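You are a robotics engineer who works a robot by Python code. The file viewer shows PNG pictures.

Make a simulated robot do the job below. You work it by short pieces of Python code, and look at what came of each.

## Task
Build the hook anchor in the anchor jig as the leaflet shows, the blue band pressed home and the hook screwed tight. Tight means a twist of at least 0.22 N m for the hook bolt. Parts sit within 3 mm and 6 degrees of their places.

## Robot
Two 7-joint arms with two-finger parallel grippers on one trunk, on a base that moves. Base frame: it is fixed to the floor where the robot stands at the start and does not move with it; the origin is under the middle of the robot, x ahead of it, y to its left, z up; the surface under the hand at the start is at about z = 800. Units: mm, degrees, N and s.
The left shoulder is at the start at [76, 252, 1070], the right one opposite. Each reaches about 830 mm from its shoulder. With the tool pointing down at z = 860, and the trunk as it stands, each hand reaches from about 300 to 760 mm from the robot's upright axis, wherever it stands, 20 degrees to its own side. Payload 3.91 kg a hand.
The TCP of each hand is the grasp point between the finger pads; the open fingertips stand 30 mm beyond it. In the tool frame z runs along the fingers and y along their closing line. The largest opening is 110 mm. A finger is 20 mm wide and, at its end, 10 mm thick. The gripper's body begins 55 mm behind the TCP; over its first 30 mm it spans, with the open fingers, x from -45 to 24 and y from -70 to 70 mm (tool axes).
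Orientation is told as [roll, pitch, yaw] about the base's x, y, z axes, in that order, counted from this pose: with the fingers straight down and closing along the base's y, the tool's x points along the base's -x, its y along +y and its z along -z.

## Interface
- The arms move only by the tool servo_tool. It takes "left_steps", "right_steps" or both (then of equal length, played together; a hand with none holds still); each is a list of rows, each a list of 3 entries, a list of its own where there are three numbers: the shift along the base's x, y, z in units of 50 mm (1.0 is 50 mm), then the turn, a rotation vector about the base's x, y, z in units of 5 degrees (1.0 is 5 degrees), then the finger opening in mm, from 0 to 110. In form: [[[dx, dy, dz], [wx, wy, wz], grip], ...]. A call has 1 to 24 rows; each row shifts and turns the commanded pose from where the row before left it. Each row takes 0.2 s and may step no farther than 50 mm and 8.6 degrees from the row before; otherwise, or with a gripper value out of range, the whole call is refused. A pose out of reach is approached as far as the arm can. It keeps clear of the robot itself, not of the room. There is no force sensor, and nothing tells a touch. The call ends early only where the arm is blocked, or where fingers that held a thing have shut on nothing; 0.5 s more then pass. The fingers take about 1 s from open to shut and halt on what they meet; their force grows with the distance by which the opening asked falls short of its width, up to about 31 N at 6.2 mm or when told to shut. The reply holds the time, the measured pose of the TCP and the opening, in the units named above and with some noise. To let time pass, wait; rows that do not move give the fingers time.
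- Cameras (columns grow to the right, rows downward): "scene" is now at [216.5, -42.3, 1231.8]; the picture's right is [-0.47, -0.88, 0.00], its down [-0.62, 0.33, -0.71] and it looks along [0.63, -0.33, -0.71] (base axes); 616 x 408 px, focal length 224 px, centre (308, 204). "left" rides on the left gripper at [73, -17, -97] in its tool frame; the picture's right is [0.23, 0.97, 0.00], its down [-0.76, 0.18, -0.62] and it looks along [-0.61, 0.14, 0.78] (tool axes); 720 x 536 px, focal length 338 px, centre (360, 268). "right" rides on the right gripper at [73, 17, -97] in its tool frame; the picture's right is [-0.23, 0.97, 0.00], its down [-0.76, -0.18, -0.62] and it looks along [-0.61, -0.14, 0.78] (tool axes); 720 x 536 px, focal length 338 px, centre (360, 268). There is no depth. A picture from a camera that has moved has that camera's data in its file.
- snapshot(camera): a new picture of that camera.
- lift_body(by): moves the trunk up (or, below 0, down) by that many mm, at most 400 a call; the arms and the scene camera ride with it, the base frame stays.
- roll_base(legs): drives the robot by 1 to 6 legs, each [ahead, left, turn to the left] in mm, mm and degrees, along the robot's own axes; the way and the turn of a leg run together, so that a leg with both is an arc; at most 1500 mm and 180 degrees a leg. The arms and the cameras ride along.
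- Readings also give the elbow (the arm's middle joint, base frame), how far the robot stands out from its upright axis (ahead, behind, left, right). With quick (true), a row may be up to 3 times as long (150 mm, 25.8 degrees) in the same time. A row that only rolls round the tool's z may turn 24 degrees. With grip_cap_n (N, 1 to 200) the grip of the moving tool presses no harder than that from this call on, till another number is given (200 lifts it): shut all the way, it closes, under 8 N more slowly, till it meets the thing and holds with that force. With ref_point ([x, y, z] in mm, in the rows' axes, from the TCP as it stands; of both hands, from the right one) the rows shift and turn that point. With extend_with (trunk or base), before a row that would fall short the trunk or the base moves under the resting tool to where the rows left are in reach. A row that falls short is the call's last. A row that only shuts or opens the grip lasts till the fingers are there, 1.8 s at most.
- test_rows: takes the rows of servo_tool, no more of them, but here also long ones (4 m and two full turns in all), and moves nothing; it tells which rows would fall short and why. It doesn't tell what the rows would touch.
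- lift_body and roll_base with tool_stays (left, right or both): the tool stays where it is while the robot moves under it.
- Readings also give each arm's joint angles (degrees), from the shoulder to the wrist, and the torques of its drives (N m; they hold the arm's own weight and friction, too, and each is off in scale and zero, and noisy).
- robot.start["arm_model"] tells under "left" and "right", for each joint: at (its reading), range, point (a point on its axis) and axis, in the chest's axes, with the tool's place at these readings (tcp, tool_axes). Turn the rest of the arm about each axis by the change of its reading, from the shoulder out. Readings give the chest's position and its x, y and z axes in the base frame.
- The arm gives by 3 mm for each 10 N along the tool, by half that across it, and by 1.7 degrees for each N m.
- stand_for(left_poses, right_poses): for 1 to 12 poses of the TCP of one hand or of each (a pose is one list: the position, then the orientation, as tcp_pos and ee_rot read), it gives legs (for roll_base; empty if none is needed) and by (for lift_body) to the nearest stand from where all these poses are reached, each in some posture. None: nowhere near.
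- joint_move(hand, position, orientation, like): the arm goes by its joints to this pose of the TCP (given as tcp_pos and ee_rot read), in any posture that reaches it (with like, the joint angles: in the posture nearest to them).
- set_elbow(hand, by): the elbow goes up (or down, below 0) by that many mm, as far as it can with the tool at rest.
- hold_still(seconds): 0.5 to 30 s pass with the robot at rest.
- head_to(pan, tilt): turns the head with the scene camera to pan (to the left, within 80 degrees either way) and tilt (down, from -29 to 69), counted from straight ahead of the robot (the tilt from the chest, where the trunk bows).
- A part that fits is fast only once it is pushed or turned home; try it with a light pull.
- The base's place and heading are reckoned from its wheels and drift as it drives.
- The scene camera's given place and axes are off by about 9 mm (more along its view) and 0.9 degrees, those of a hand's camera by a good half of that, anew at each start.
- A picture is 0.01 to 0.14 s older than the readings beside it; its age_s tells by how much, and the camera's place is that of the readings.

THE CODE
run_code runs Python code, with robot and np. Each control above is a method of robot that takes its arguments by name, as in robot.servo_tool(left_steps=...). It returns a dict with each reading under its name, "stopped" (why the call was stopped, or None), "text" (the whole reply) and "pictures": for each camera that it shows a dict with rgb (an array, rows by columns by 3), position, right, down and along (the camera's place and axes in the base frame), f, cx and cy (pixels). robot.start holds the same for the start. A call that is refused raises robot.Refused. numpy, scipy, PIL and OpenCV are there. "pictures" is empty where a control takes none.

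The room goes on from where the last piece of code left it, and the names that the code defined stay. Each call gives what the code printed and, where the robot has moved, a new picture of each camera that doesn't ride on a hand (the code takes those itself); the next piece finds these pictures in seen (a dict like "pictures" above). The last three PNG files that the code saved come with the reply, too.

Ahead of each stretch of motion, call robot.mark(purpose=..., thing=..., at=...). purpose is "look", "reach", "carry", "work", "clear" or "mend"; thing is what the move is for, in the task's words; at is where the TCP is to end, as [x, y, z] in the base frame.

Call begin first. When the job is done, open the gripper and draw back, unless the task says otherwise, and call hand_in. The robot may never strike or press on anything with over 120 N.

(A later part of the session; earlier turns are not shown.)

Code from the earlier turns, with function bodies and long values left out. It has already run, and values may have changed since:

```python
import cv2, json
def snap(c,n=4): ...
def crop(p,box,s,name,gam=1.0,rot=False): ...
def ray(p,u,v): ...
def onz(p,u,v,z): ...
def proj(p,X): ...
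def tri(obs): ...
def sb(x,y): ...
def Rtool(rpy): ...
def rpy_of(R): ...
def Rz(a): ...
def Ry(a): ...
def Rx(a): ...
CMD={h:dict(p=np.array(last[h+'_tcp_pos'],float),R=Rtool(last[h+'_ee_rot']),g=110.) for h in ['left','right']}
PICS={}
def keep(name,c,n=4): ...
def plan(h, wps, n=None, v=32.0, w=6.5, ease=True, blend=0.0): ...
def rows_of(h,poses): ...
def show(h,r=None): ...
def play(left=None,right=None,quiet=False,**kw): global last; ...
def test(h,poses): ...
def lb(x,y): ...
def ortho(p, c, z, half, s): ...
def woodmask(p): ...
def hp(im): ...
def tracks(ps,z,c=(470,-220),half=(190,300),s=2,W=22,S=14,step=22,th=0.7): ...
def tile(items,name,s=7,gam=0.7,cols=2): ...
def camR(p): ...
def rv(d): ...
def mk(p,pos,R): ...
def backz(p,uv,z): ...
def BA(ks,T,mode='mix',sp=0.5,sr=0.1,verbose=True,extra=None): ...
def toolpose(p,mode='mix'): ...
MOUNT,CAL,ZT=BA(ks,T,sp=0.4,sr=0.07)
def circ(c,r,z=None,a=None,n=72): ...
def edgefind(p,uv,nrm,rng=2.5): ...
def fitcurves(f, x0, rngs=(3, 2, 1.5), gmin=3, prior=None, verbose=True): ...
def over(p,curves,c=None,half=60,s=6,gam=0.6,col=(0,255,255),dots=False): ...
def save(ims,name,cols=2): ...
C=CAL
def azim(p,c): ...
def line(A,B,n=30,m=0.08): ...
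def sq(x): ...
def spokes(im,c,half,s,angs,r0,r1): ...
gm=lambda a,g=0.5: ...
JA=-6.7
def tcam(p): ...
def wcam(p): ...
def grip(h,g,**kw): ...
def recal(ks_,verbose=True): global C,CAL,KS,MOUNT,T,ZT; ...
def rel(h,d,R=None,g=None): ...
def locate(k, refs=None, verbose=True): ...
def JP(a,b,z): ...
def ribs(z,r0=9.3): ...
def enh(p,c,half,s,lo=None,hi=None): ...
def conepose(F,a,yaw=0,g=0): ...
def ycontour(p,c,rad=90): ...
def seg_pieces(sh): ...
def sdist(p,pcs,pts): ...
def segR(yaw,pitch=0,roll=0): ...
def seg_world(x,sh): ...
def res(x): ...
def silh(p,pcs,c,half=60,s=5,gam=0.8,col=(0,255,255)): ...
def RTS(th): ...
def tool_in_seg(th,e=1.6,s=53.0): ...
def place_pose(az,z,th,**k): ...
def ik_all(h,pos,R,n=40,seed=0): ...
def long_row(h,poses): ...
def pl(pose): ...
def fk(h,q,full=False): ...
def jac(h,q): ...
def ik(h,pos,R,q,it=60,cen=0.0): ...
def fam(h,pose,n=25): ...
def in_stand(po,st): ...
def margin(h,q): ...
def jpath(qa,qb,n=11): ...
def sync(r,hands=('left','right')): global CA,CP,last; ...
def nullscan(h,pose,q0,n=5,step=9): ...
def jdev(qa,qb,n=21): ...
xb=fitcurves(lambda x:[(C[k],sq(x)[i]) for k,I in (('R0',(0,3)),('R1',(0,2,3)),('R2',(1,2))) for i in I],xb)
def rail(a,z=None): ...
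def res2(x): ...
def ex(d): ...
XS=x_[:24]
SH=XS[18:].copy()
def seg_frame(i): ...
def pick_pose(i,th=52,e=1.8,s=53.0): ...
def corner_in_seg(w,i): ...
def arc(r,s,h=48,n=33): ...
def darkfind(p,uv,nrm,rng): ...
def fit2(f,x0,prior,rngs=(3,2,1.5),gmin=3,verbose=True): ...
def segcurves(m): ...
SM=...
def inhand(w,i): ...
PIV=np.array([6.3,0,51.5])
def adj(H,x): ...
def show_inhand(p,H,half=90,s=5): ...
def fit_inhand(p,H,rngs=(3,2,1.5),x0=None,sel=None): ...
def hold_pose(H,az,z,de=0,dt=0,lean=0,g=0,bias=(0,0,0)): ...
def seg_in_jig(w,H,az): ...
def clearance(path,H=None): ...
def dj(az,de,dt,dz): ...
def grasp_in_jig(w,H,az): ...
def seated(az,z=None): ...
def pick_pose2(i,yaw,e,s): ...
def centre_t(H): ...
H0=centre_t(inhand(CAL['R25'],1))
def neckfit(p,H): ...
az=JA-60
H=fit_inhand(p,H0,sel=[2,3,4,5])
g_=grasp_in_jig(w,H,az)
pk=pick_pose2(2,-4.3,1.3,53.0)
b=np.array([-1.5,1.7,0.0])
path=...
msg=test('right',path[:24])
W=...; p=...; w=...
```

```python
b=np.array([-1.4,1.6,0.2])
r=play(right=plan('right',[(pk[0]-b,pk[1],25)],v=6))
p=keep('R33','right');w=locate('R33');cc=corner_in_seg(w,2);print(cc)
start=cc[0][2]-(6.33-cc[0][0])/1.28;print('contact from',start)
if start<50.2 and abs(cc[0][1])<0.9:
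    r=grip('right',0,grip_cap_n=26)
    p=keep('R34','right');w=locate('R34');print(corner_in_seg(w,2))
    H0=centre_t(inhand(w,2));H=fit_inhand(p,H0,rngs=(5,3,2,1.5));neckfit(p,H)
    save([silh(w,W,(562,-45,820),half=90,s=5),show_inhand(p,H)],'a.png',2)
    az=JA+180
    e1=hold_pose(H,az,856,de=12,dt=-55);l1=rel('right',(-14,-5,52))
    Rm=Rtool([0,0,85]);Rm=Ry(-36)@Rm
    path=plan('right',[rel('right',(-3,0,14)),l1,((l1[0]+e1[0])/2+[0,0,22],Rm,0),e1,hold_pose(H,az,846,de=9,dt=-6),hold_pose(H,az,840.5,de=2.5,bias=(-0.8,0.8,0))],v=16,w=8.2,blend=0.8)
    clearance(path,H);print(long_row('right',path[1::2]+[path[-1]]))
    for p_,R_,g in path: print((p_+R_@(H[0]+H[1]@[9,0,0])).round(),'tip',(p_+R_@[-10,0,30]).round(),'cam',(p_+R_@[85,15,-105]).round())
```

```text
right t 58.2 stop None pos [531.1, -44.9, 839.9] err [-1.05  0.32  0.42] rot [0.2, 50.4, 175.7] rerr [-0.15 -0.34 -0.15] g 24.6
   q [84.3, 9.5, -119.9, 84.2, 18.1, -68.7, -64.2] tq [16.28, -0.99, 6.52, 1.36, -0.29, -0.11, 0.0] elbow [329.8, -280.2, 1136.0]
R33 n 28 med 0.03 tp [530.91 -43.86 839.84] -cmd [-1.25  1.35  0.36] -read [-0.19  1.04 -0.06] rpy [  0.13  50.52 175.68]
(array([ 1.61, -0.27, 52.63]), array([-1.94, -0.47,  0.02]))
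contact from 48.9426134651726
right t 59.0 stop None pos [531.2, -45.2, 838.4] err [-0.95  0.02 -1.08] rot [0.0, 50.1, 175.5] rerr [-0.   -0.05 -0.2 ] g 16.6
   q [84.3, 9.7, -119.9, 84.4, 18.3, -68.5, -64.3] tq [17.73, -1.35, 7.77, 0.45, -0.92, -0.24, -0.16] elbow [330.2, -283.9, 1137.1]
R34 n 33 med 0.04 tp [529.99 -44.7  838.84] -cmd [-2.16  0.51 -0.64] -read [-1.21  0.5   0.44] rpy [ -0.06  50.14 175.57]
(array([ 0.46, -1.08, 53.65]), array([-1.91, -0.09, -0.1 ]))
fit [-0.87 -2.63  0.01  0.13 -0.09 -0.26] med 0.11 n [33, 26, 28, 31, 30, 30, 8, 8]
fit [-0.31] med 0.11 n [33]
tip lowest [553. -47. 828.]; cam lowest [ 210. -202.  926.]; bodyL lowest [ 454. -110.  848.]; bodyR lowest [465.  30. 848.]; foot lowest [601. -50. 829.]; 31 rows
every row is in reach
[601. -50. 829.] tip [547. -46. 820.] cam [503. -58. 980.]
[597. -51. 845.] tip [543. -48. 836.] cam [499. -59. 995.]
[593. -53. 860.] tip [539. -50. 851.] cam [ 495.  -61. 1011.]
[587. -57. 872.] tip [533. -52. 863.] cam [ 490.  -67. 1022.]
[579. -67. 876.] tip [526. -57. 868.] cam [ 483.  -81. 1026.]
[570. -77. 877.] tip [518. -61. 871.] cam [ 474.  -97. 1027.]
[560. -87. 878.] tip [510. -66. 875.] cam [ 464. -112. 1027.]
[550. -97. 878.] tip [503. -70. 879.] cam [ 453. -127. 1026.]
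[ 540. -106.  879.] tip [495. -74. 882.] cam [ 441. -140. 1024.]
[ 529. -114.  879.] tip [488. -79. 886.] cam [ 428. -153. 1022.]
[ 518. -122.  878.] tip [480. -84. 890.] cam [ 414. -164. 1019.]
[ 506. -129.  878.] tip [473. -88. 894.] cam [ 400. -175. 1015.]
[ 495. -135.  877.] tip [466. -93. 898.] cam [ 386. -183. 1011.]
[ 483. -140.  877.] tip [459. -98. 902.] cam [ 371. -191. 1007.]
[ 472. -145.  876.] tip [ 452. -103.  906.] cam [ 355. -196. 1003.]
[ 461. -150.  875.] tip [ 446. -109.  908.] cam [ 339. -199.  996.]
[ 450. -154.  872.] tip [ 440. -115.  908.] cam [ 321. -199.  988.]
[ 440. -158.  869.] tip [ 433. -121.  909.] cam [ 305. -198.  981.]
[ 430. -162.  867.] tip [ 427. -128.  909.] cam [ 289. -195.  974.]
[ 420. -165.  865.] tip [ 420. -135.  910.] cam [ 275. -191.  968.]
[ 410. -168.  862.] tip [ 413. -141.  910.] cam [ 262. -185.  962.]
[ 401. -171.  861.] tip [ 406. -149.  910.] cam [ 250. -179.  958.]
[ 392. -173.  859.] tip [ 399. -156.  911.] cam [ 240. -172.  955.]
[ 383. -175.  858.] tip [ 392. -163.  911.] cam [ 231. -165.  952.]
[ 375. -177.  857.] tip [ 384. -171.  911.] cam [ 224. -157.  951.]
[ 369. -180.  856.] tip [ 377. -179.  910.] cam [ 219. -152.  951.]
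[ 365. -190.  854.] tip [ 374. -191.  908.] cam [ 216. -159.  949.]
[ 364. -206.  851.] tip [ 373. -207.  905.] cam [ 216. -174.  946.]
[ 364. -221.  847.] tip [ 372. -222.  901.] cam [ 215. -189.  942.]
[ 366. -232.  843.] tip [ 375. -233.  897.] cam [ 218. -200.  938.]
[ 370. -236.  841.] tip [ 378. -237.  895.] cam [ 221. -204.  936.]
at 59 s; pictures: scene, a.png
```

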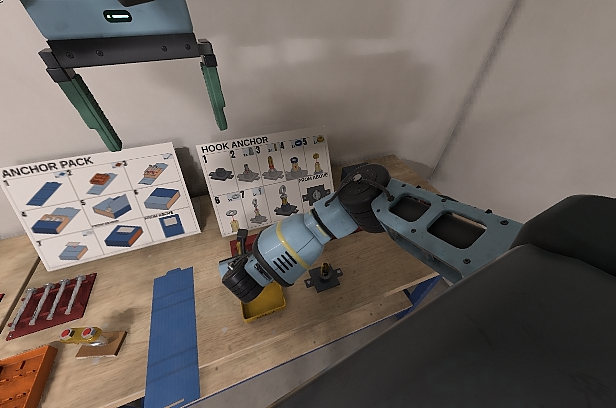

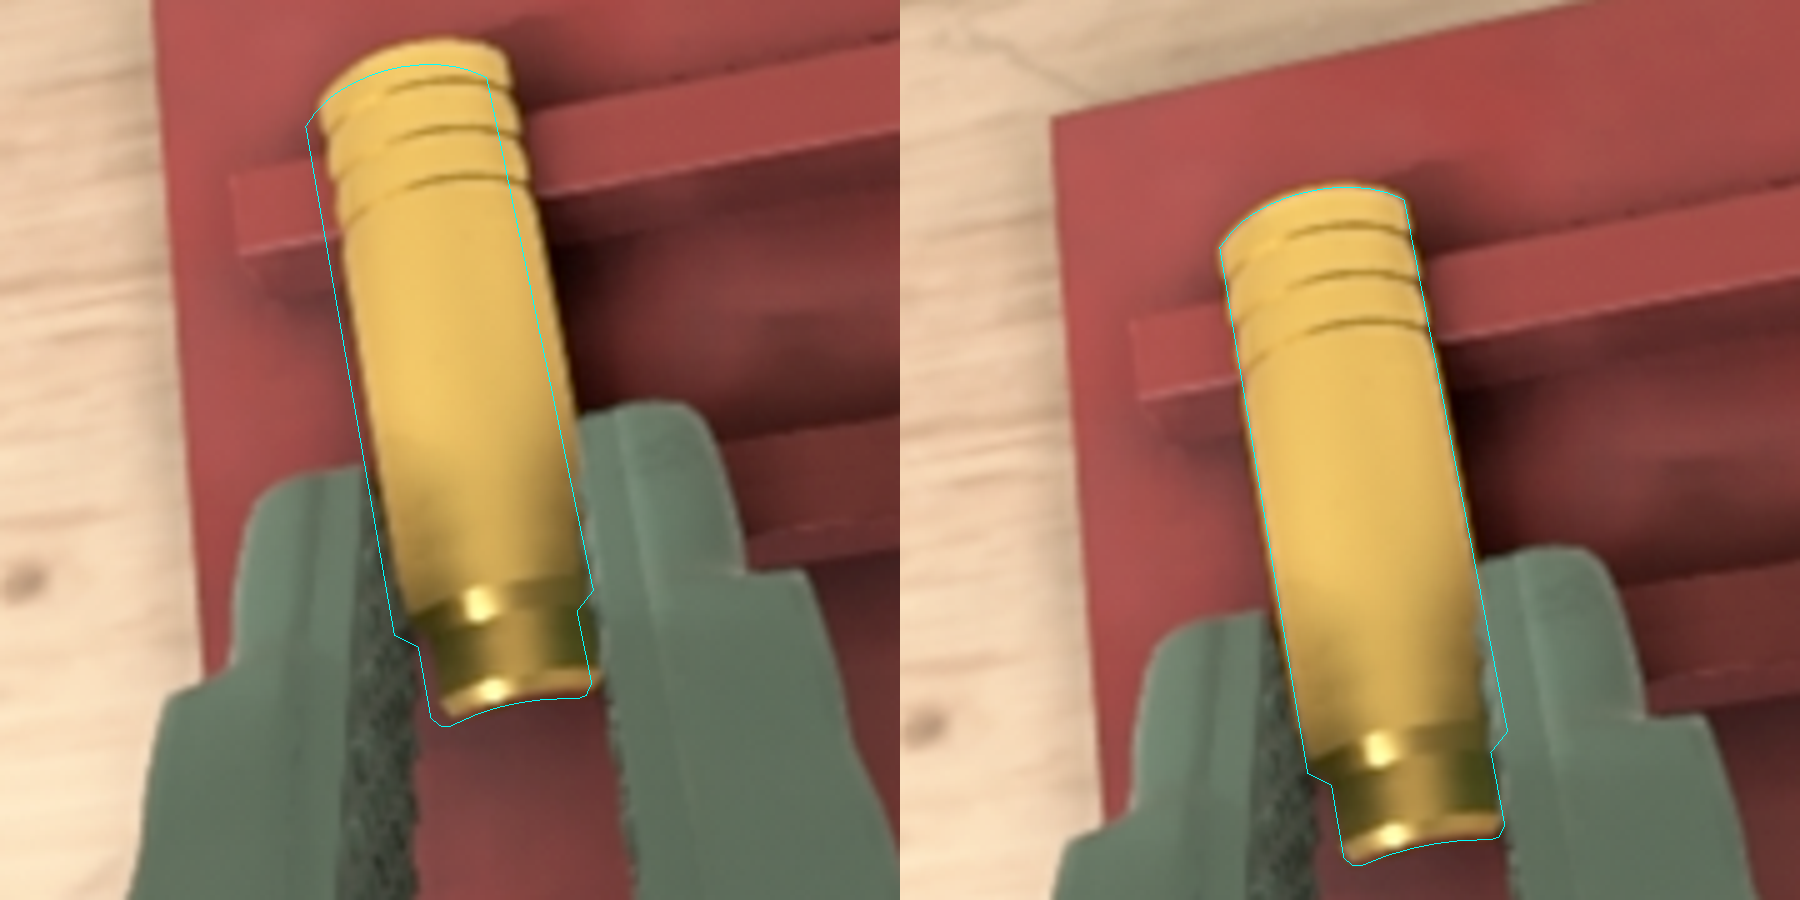

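```python
def shift(pa,pb,uv,W=10):
    u,v=np.round(uv).astype(int);g=lambda p:cv2.GaussianBlur(np.log(p['rgb'].astype(np.float32).mean(2)+10),(0,0),0.8)
    m=cv2.matchTemplate(g(pb)[v-W-8:v+W+9,u-W-8:u+W+9],g(pa)[v-W:v+W+1,u-W:u+W+1],cv2.TM_CCOEFF_NORMED);m=cv2.resize(m,None,fx=20,fy=20,interpolation=cv2.INTER_LANCZOS4)
    a,b=np.unravel_index(m.argmax(),m.shape);return np.array([(b+.5)/20-.5-8,(a+.5)/20-.5-8])
u0=proj(CAL['R34'],(562,-45,820)).astype(int)-90
for uv,z in [(u0+[240/5,253/5],815.5),(u0+[25/5,581/5],ZT)]:
    X=onz(CAL['R34'],*uv,z);print(shift(PICS['R34'],PICS['R33'],uv),proj(CAL['R33'],X)-uv)
def fit_full(p,H):
    t=tcam(p)
    def f(x):
        o,R=adj(H,x);return [(t,X@R.T+o,kd) for X,kd in segcurves(SM)+[(arc(7.3,62.23,30),'e')]]
    x=fit2(f,np.zeros(6),[2,4,0.3,.15,.2,1.5],rngs=(5,3,2,1.5));return adj(H,x)
fit_full(PICS['R33'],inhand(CAL['R33'],2))
for k in ['R33','R34']:
    Hk=fit_full(PICS['R34'],centre_t(inhand(CAL[k],2)));print(k,Hk[0]+Hk[1]@PIV,Hk[0]+Hk[1]@[7,0,0]);w=CAL['R34'];o,Rs=seg_frame(2)
    print('  rail points',[Rs.T@(w['tp']+w['tR']@(Hk[0]+Hk[1]@np.array(q))-o)-q for q in ([4,0,48],[4,0,12])])
tile([(PICS[k],(280,85,450,275)) for k in ['R33','R34']],'a.png',5,0.7,2)
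```

```text
[2.32 3.12] [2.68 2.88]
[2.53 2.32] [2.5  2.39]
fit [ 0.12  0.12 -0.12  0.03 -0.08  0.04] med 0.1 n [33, 26, 33, 33, 30, 30, 8, 8, 33]
fit [-0.14  4.34 -0.2   0.09  0.04 -1.58] med 0.4 n [26, 27, 12, 0, 29, 30, 7, 8, 33]
R33 [-4.57 -0.04 29.22] [24.19 -1.66 71.92]
  rail points [array([-1.36, -1.13, -0.37]), array([-4.32, -1.19, -0.25])]
fit [-0.82 -1.75 -0.04  0.04 -0.07 -0.77] med 0.1 n [33, 26, 28, 31, 30, 30, 8, 8, 33]
R34 [-3.59  0.1  28.66] [29.81 -0.88 67.86]
  rail points [array([ 0.15, -1.34, -0.8 ]), array([ 1.25, -1.85, -0.78])]
at 59 s; pictures: a.png
```

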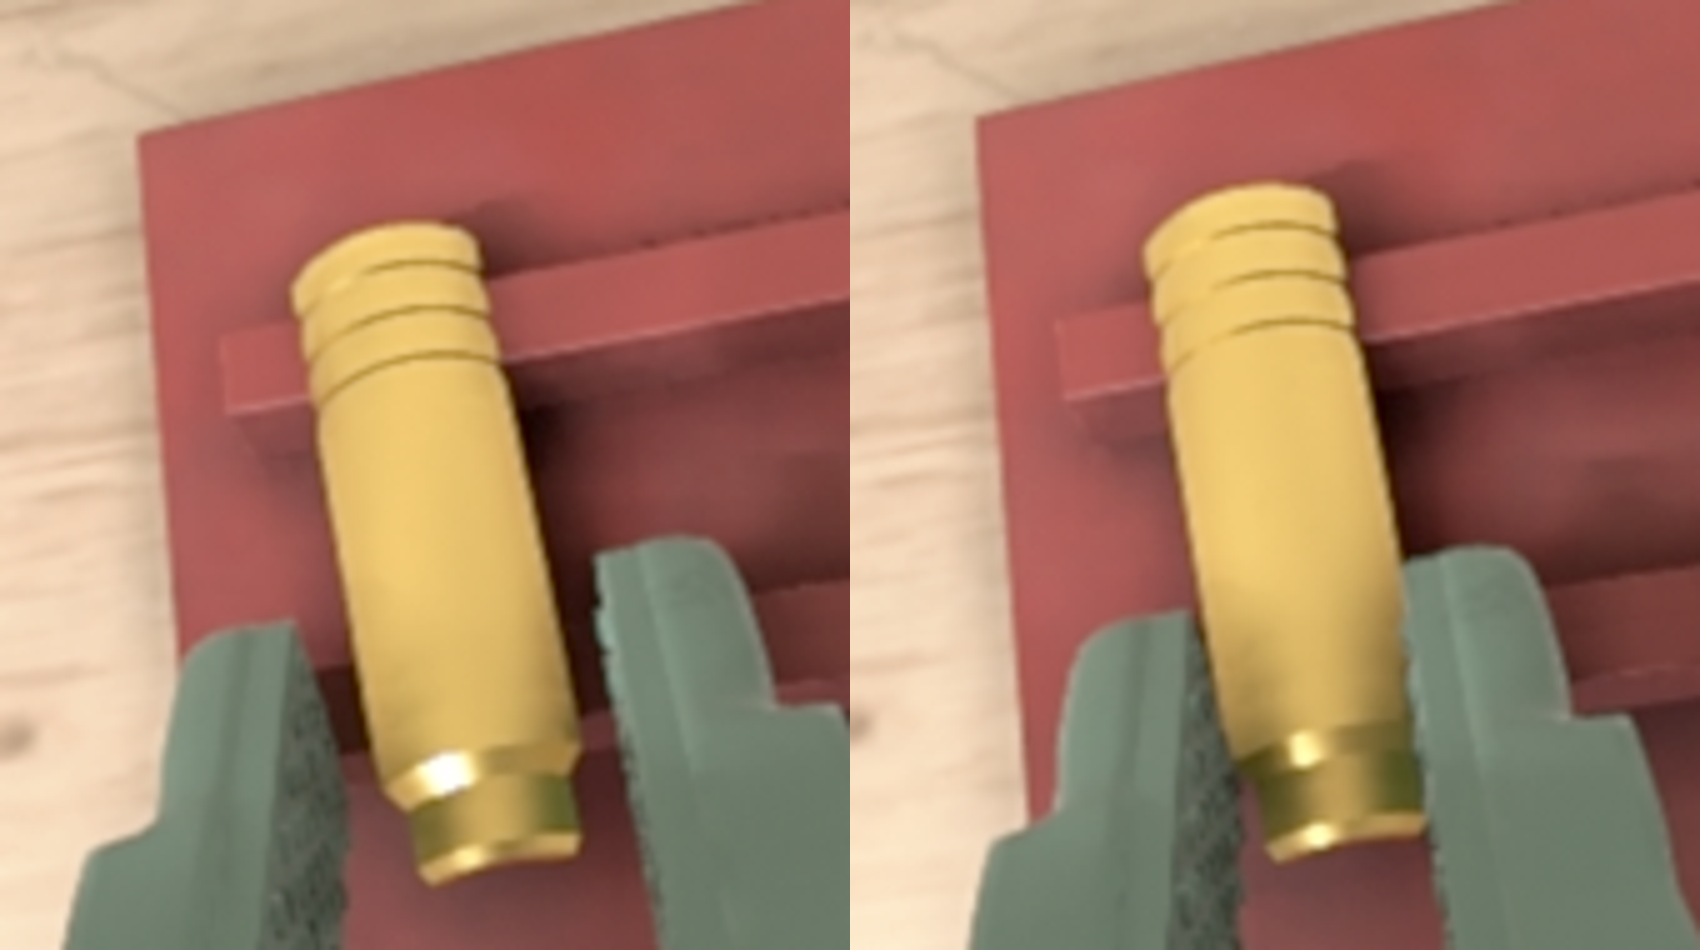

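```python
H0=H=Hk
robot.mark(purpose='carry',thing='third shield segment',at=[float(v) for v in hold_pose(H,az,818)[0]])
e1=hold_pose(H,az,855,de=12,dt=-45);l1=rel('right',(-10,-3,38))
path=plan('right',[l1,((l1[0]+e1[0])/2+[0,0,24],Rm,0),e1,hold_pose(H,az,846,de=9,dt=-6),hold_pose(H,az,840.5,de=2.5,bias=(-0.8,0.8,0))],v=17,w=8.4,blend=0.8)
clearance(path,H);msg=test('right',path[:24]);print(msg)
if 'every row' in msg:
    r=play(right=path)
    p=keep('R35','right',6);w=locate('R35');H=fit_inhand(p,H0);print(seg_in_jig(w,H,az),grasp_in_jig(w,H,az))
    save([show_inhand(p,H,half=80),over(w,[circ(xb,7.6,ZT+38),circ(xb,12,ZT+32),circ(xb,20,ZT+31)]+ribs(ZT+30),half=50,s=8,dots=True)],'a.png');crop(p,(0,0,720,536),1.5,'b.png',0.8)
```

```text
tip lowest [553. -48. 828.]; cam lowest [ 210. -203.  929.]; bodyL lowest [ 454. -110.  848.]; bodyR lowest [464.  29. 848.]; foot lowest [601. -50. 829.]; 29 rows
every row is in reach
right t 65.8 stop None pos [350.1, -233.7, 910.3] err [-1.15  0.32 -1.47] rot [1.4, -39.8, -7.6] rerr [-0.03 -0.15  0.01] g 16.3
   q [37.2, 55.5, -65.2, 138.0, 6.2, -85.1, 81.1] tq [8.09, 6.33, 5.91, 5.89, -0.83, 0.11, -0.02] elbow [119.2, -512.9, 1060.5]
R35 n 237 med 0.05 tp [ 351.   -232.83  910.03] -cmd [-0.25  1.19 -1.73] -read [ 0.9   0.87 -0.27] rpy [  1.58 -39.7   -7.67]
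fit [ 0.2   0.17  0.14  0.01  0.13 -0.03] med 0.14 n [33, 24, 28, 27, 26, 29, 8, 8]
(array([  1.79,  -0.32, 838.75]), array([0.07, 0.23, 0.19])) [  2.    -0.39 838.76]
at 66 s; pictures: scene, a.png, b.png
```

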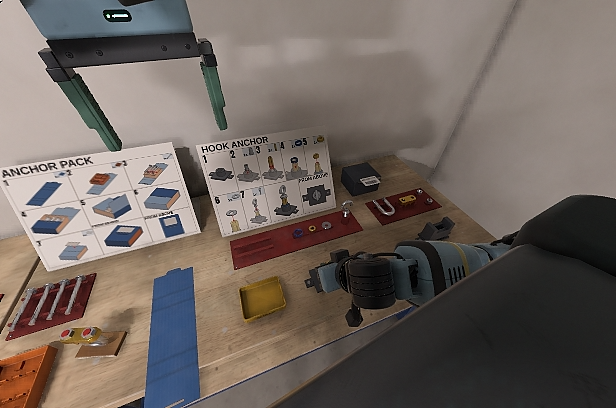

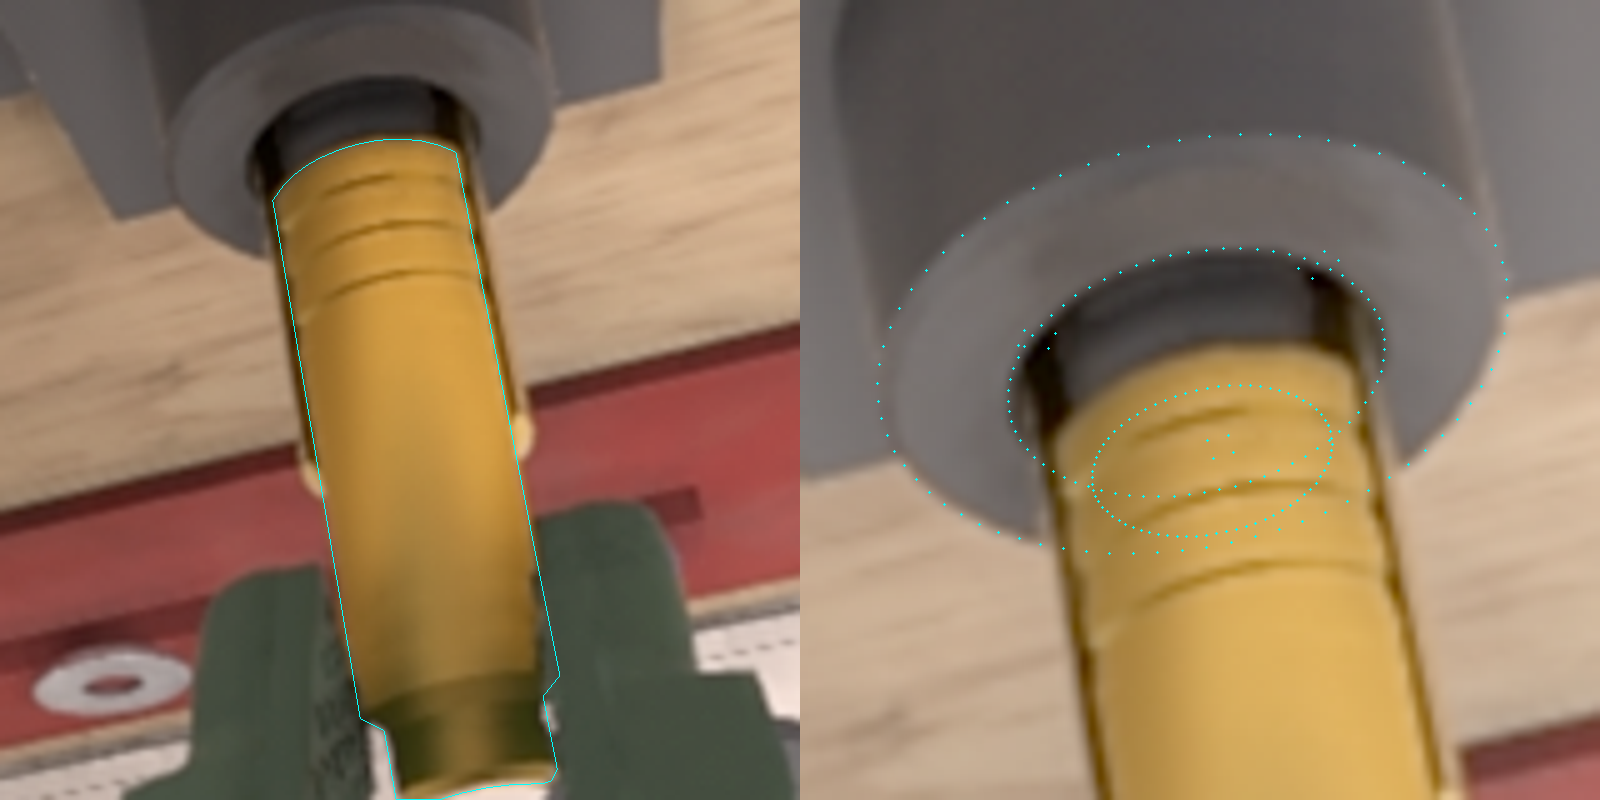

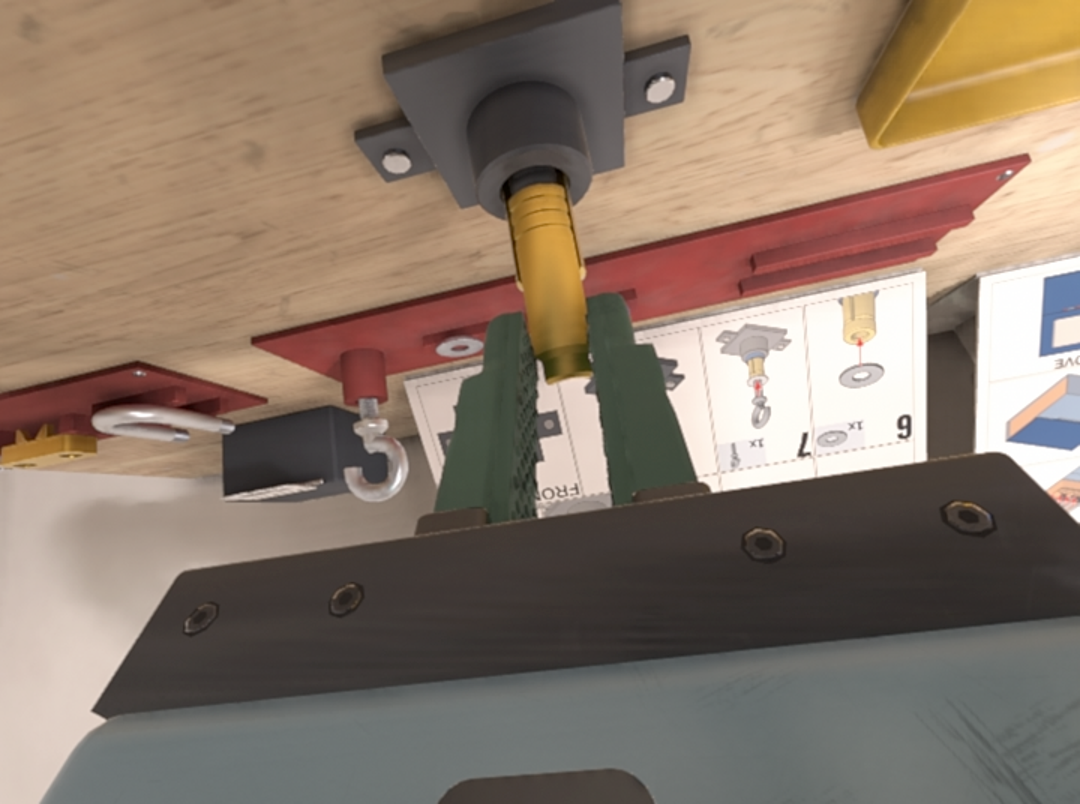

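```python
Hc=H
r=play(right=[rel('right',dj(az,-1.0,0.25,-1.5)),rel('right',dj(az,-1.7,0.25,-4.2)),rel('right',dj(az,-1.75,0.25,-6.2))])
p=keep('R36','right',6);w=locate('R36');H=fit_inhand(p,H0);f,_=seg_in_jig(w,Hc,az);print(f,_,seg_in_jig(w,H,az))
if -0.6<f[0]<0.45 and abs(f[1])<0.6:
    r=play(right=plan('right',[rel('right',dj(az,-0.6*f[0],-0.6*f[1],-1.2)),rel('right',dj(az,-0.6*f[0],-0.6*f[1],827-f[2]))],v=2.2))
    p=keep('R37','right',6);w=locate('R37');print(seg_in_jig(w,Hc,az),grasp_in_jig(w,Hc,az))
tile([(q,(310,85,430,275)) for q in [PICS['R36'],p]],'a.png',5,0.7,2)
```

```text
right t 66.6 stop None pos [352.5, -234.3, 903.7] err [-0.46  0.17 -1.87] rot [1.4, -39.8, -7.6] rerr [-0.03 -0.15  0.01] g 16.3
   q [36.8, 55.3, -65.4, 136.9, 5.5, -84.0, 81.1] tq [8.64, 6.16, 5.64, 5.88, -0.77, 0.06, 0.01] elbow [121.4, -509.0, 1057.2]
R36 n 229 med 0.05 tp [ 352.67 -233.86  904.39] -cmd [-0.29  0.62 -1.17] -read [0.17 0.44 0.69] rpy [  1.55 -39.78  -7.63]
fit [ 0.11  0.28 -0.09  0.05  0.05 -0.02] med 0.19 n [33, 18, 25, 28, 28, 28, 8, 8]
[ -0.08   0.53 833.14] [0.1  0.3  0.21] (array([ -0.15,   0.36, 833.15]), array([ 0.  ,  0.41, -0.02]))
right t 67.6 stop None pos [354.8, -233.8, 897.2] err [ 1.85  0.35 -2.23] rot [1.4, -39.8, -7.6] rerr [-0.03 -0.15  0.01] g 16.3
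   q [36.3, 55.0, -65.7, 136.1, 4.8, -83.4, 81.2] tq [8.29, 6.56, 5.4, 5.51, -0.78, 0.06, 0.0] elbow [119.2, -511.1, 1057.2]
R37 n 228 med 0.05 tp [ 352.64 -233.68  898.14] -cmd [-0.3   0.48 -1.29] -read [-2.16  0.12  0.94] rpy [  1.54 -39.74  -7.64]
(array([  0.01,   0.36, 826.87]), array([0.1 , 0.26, 0.19])) [  0.25   0.27 826.87]
at 68 s; pictures: scene, a.png
```

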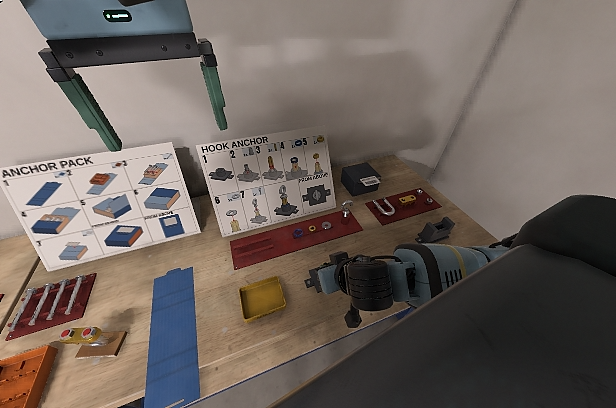

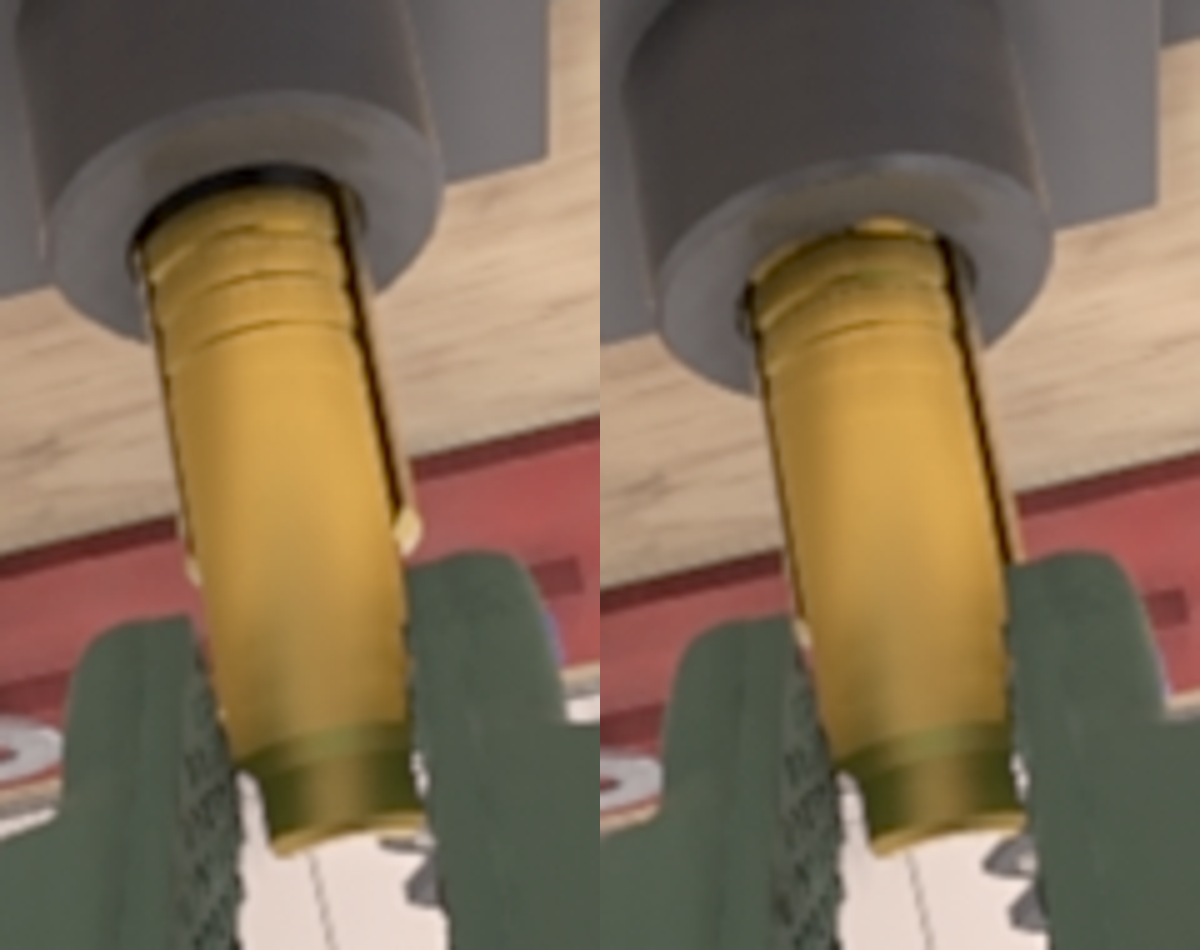

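```python
r=play(right=plan('right',[rel('right',dj(az,-0.1,-0.15,-7.8))],v=3.2))
p=keep('R38','right');w=locate('R38');g_=grasp_in_jig(w,Hc,az);print(g_)
if g_[2]<820.3:
    robot.mark(purpose='clear',thing='third shield segment',at=[float(v) for v in CMD['right']['p']+dj(az,-5,0,25)])
    r=grip('right',34)
    p=keep('R39','right',6);w=locate('R39')
    SL=seated(az)+seated(JA+60)+seated(JA-60)
    save([silh(w,SL,JP(0,0,850),half=75,s=6)],'a.png',1)
# the loose rings
def ringfit(c,ks_,r):
    return fitcurves(lambda x:[(C[k],circ(x,rr,a=azim(C[k],c)+np.arange(a0,a1,4))) for k in ks_ for rr,a0,a1 in ((x[3],-80,80),(x[4],90,270))],[*c,*r],rngs=(2,1.5,1.2))
xband=ringfit((551.65,-235.9,821),['R0','R1','R14','R15','R16','R17','L0'],(11.3,13.6))
xcap=ringfit((546,-285.8,821),['R0','R1','R2','R14','L0'],(6,11))
xwash=ringfit((539,-338.7,815.4),['R0','R14','L0','R35','R36'],(5.6,15))
save([over(C[k],[circ(x,x[3]),circ(x,x[4]),circ(x,x[4],ZT+14)],half=h,s=480//(2*h),dots=True) for x,k,h in [(xband,'R16',48),(xband,'R14',24),(xband,'R1',24),(xcap,'R14',24),(xcap,'R2',24),(xcap,'R1',24),(xwash,'R14',24),(xwash,'R35',24),(xwash,'R39',24)]],'b.png',3)
```

```text
right t 68.7 stop None pos [353.5, -234.2, 889.3] err [ 0.44 -0.18 -2.33] rot [1.4, -39.8, -7.6] rerr [-0.03 -0.15  0.01] g 16.3
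   q [35.5, 54.8, -66.0, 134.9, 3.7, -82.2, 81.5] tq [8.81, 5.72, 5.85, 5.26, -0.58, -0.06, -0.13] elbow [118.9, -509.5, 1053.3]
R38 n 227 med 0.06 tp [ 352.39 -233.89  889.71] -cmd [-0.67  0.13 -1.92] -read [-1.11  0.31  0.41] rpy [  1.57 -39.79  -7.64]
[  0.46   0.5  818.46]
right t 69.3 stop None pos [353.7, -234.2, 889.4] err [ 0.64 -0.18 -2.23] rot [1.4, -39.8, -7.6] rerr [-0.03 -0.15  0.01] g 34.1
   q [35.6, 54.8, -66.0, 134.9, 3.8, -82.2, 81.5] tq [8.36, 6.12, 5.3, 6.01, -0.66, -0.07, -0.09] elbow [118.9, -509.5, 1053.3]
R39 n 229 med 0.06 tp [ 352.65 -233.89  889.35] -cmd [-0.41  0.13 -2.28] -read [-1.05  0.31 -0.05] rpy [  1.54 -39.72  -7.64]
fit [ 551.88 -236.44  822.23   11.58   12.32] med 0.38 n 452
fit [ 545.8  -285.89  822.01    5.63   11.6 ] med 0.19 n 425
fit [ 539.62 -338.54  816.23    5.94   16.34] med 0.18 n 425
at 70 s; pictures: scene, a.png, b.png
```

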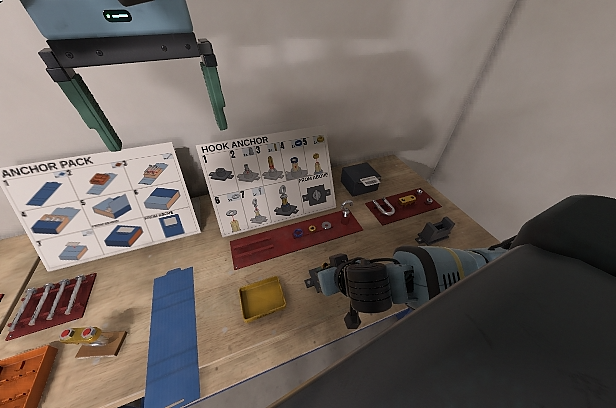

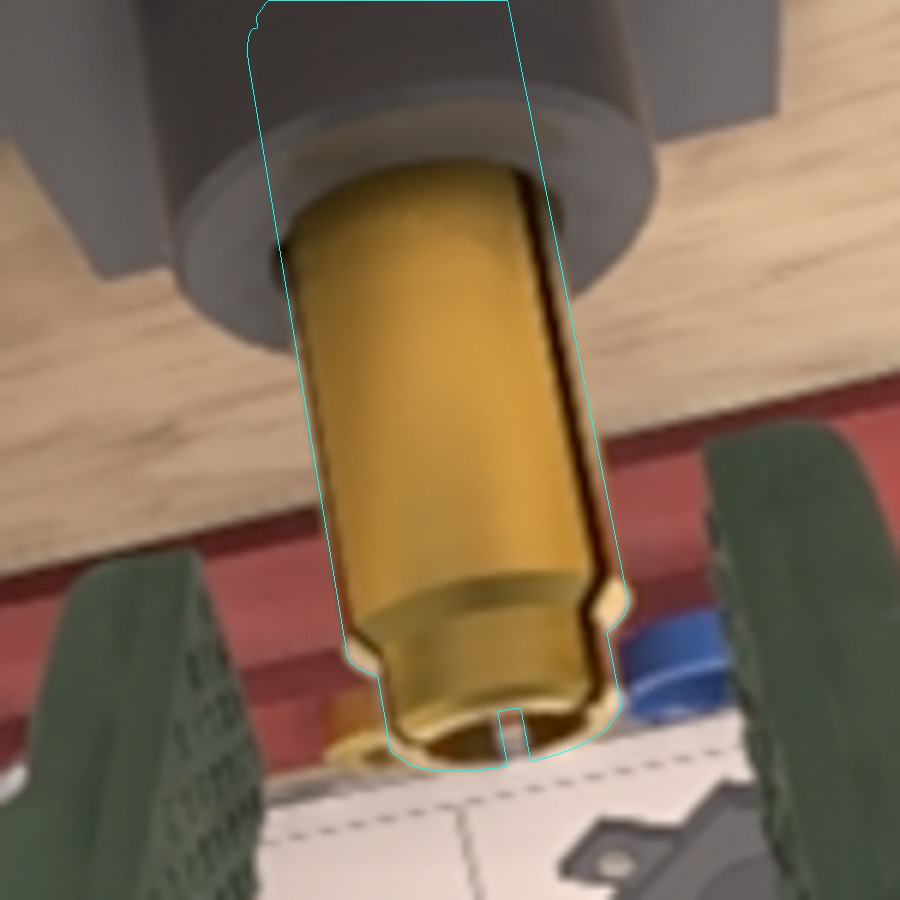

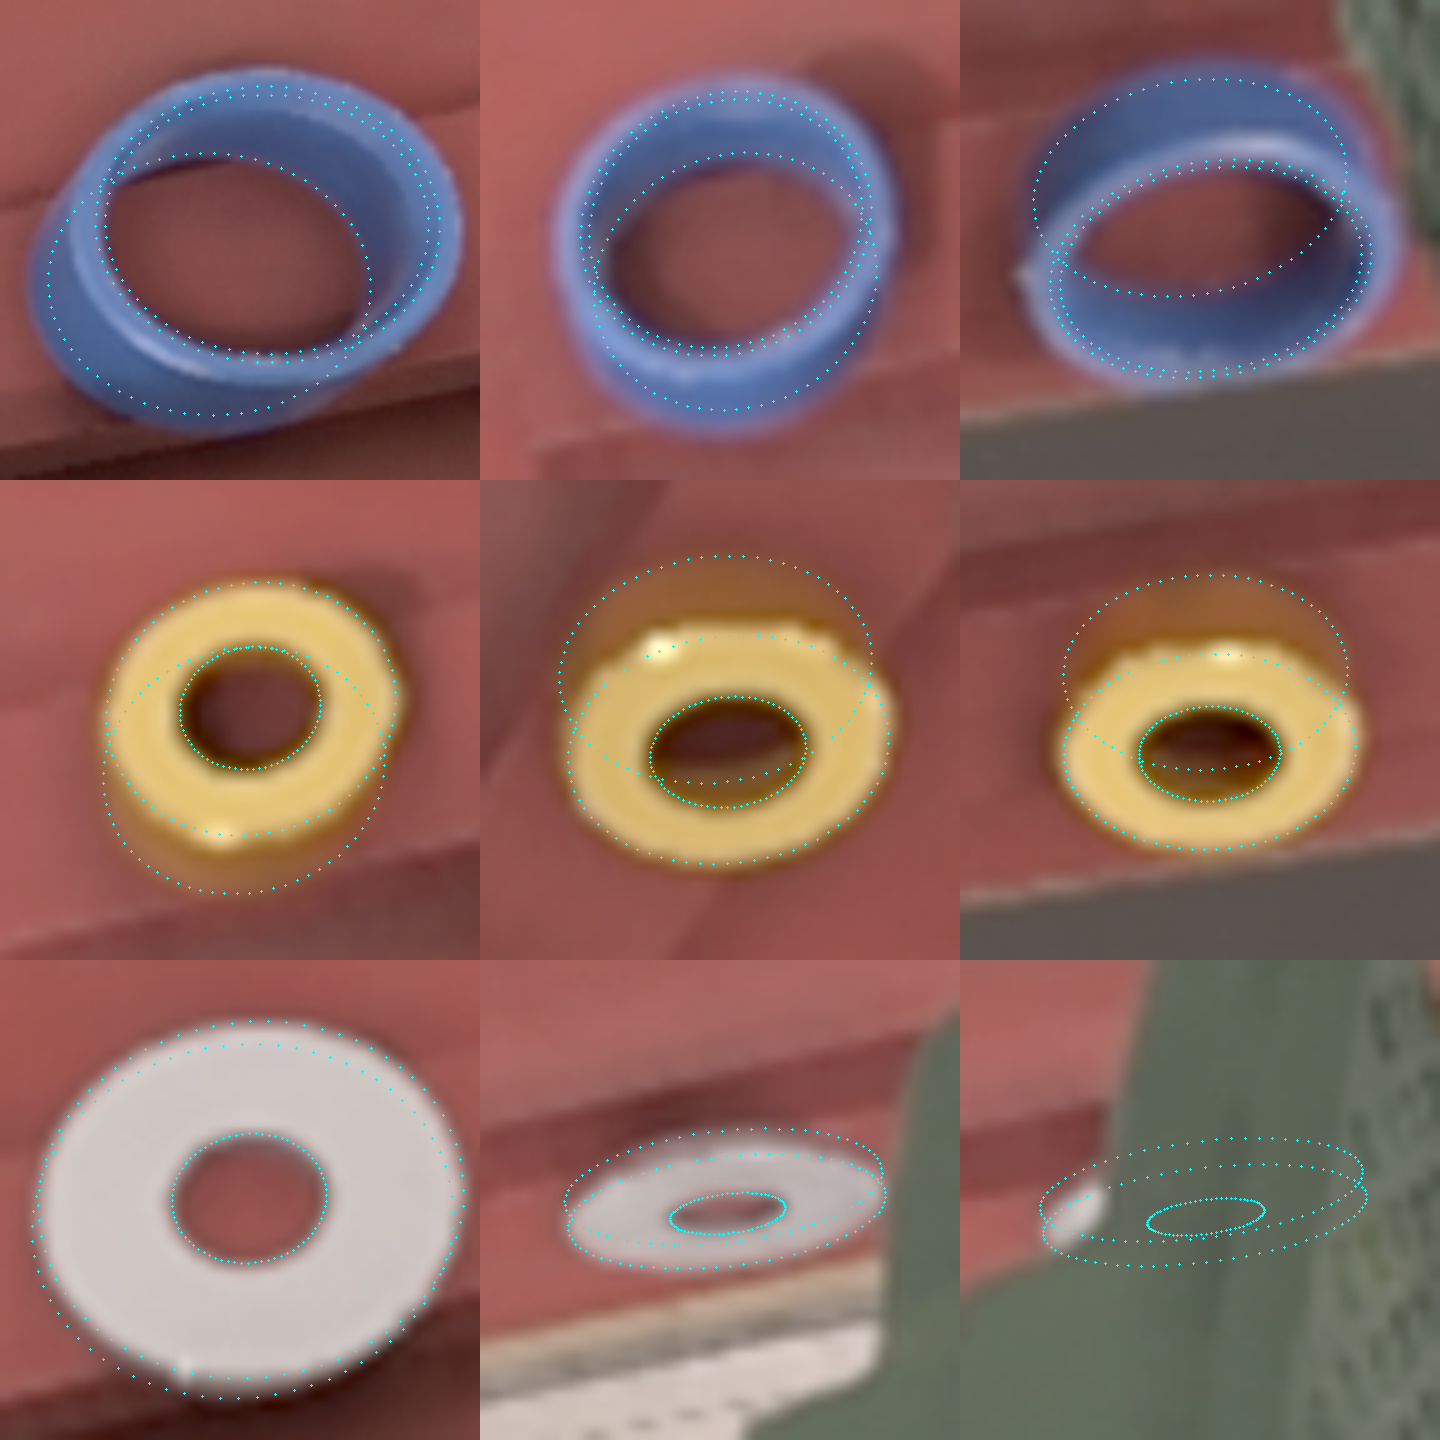

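```python
def ringcurves(p,x,hide=False):
    # x: cx,cy,ztop,ri,ro,h
    a=azim(p,x);zb=x[2]-x[5]
    return [(p,circ(x,x[3],x[2],a+np.arange(-60,61,4))),(p,circ(x,x[4]-.2,x[2],a+np.arange(100,261,4))),(p,circ(x,x[4]-.2,zb,a+np.arange(-75,76,4))),(p,circ(x,x[3],zb,a+np.arange(125,236,4)))]
xband=fitcurves(lambda x:sum([ringcurves(C[k],x) for k in ['R14','R15','R16','R17','L0','R0']],[])+[ringcurves(C['R1'],x)[i] for i in (0,2,3)],[551.7,-236.3,822.5,11.4,14,9],rngs=(2.5,1.5,1.2))
save([over(C[k],[c for _,c in ringcurves(C[k],xband)],half=h,s=480//(2*h),dots=True) for k,h in [('R16',48),('R1',24),('R39',24)]],'a.png',3)
tile([(PICS['R14'],(295,0,415,70)),(PICS['R0'],(405,270,525,340)),(PICS['R35'],(450,210,570,280)),(PICS['R3'],(600,105,720,175))],'b.png',7,0.9)
```

```text
fit [ 551.52 -235.95  822.53   11.43   14.51    7.68] med 0.28 n 818
at 70 s; pictures: a.png, b.png
```

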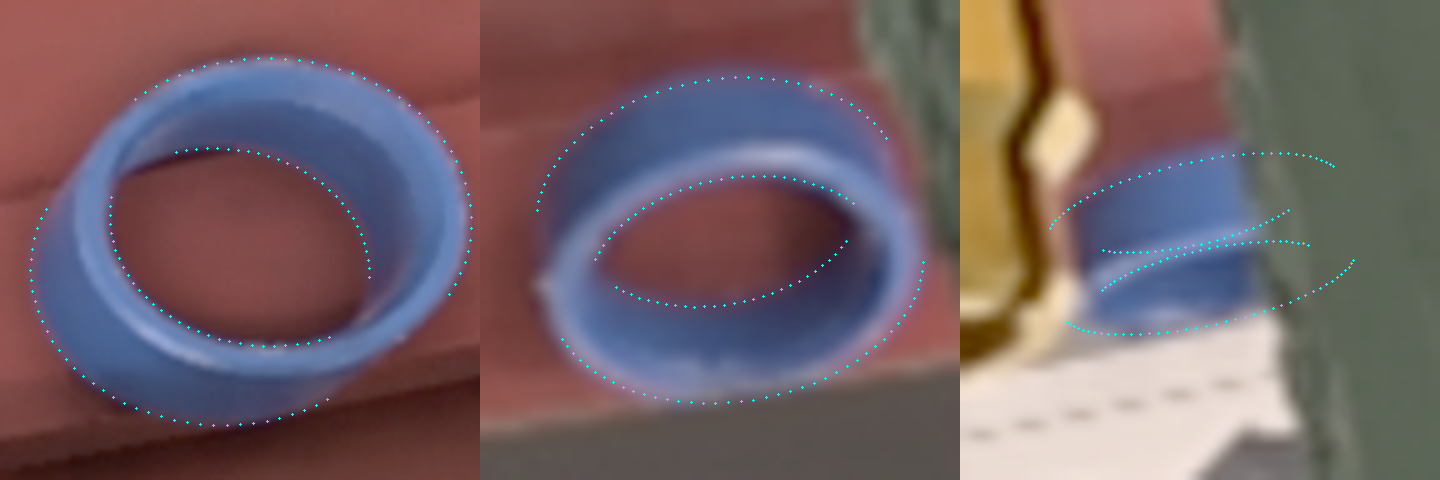

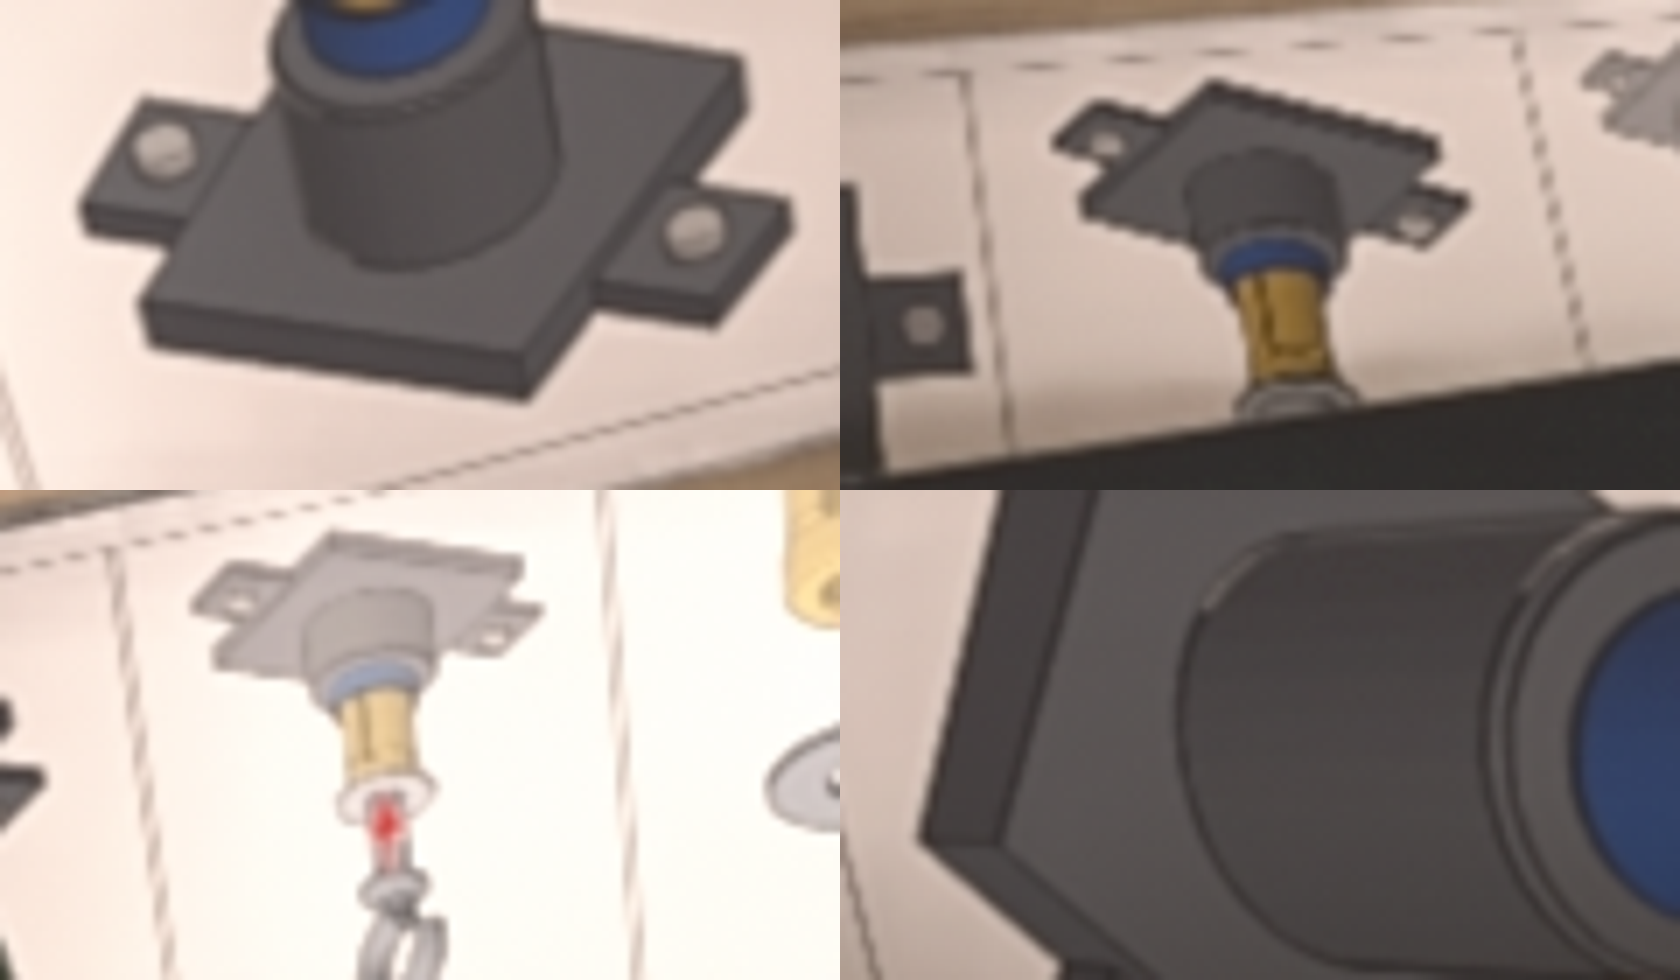

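```python
Rv=Rtool([0,0,0])
robot.mark(purpose='reach',thing='blue band',at=[551.6,-236,846])
b=np.array([-0.8,0.8,-0.4])
path=plan('right',[rel('right',(12,-1,24)),(np.array([545,-236,885.]),Rv,40),(np.array([551.6,-236,862])-b,Rv,40)],v=24,w=7,blend=0.7)
clearance(path);msg=test('right',path);print(msg)
if 'every row' in msg:
    r=play(right=path)
    p=keep('R40','right',6);w=locate('R40')
    x_=fitcurves(lambda x:ringcurves(w,np.r_[x,xband[2:]]),xband[:2],rngs=(2.5,1.5,1.2))
    crop(p,(0,0,720,536),1.5,'b.png',0.8)
    save([over(w,[c for _,c in ringcurves(w,xband)],half=60,s=6,dots=True)],'a.png',1)
```

```text
tip lowest [ 552. -237.  832.]; cam lowest [ 217. -203.  920.]; bodyL lowest [ 597. -167.  917.]; bodyR lowest [ 597. -307.  917.]; 11 rows
every row is in reach
right t 72.2 stop None pos [552.7, -235.1, 861.5] err [ 0.3  1.7 -0.9] rot [0.2, 0.3, -0.2] rerr [ 0.2  0.3 -0.2] g 40.4
   q [66.3, 26.3, -60.3, 65.6, 57.3, -87.8, 31.9] tq [18.36, 2.42, 6.4, 4.71, -0.1, -0.05, 0.0] elbow [277.1, -373.4, 1079.5]
R40 n 4 med 0.12 tp [ 551.92 -235.89  861.58] -cmd [-0.48  0.91 -0.82] -read [-0.78 -0.79  0.08] rpy [ 0.17  0.38 -0.13]
fit [ 550.94 -235.98] med 0.23 n 133
at 72 s; pictures: scene, b.png, a.png
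```

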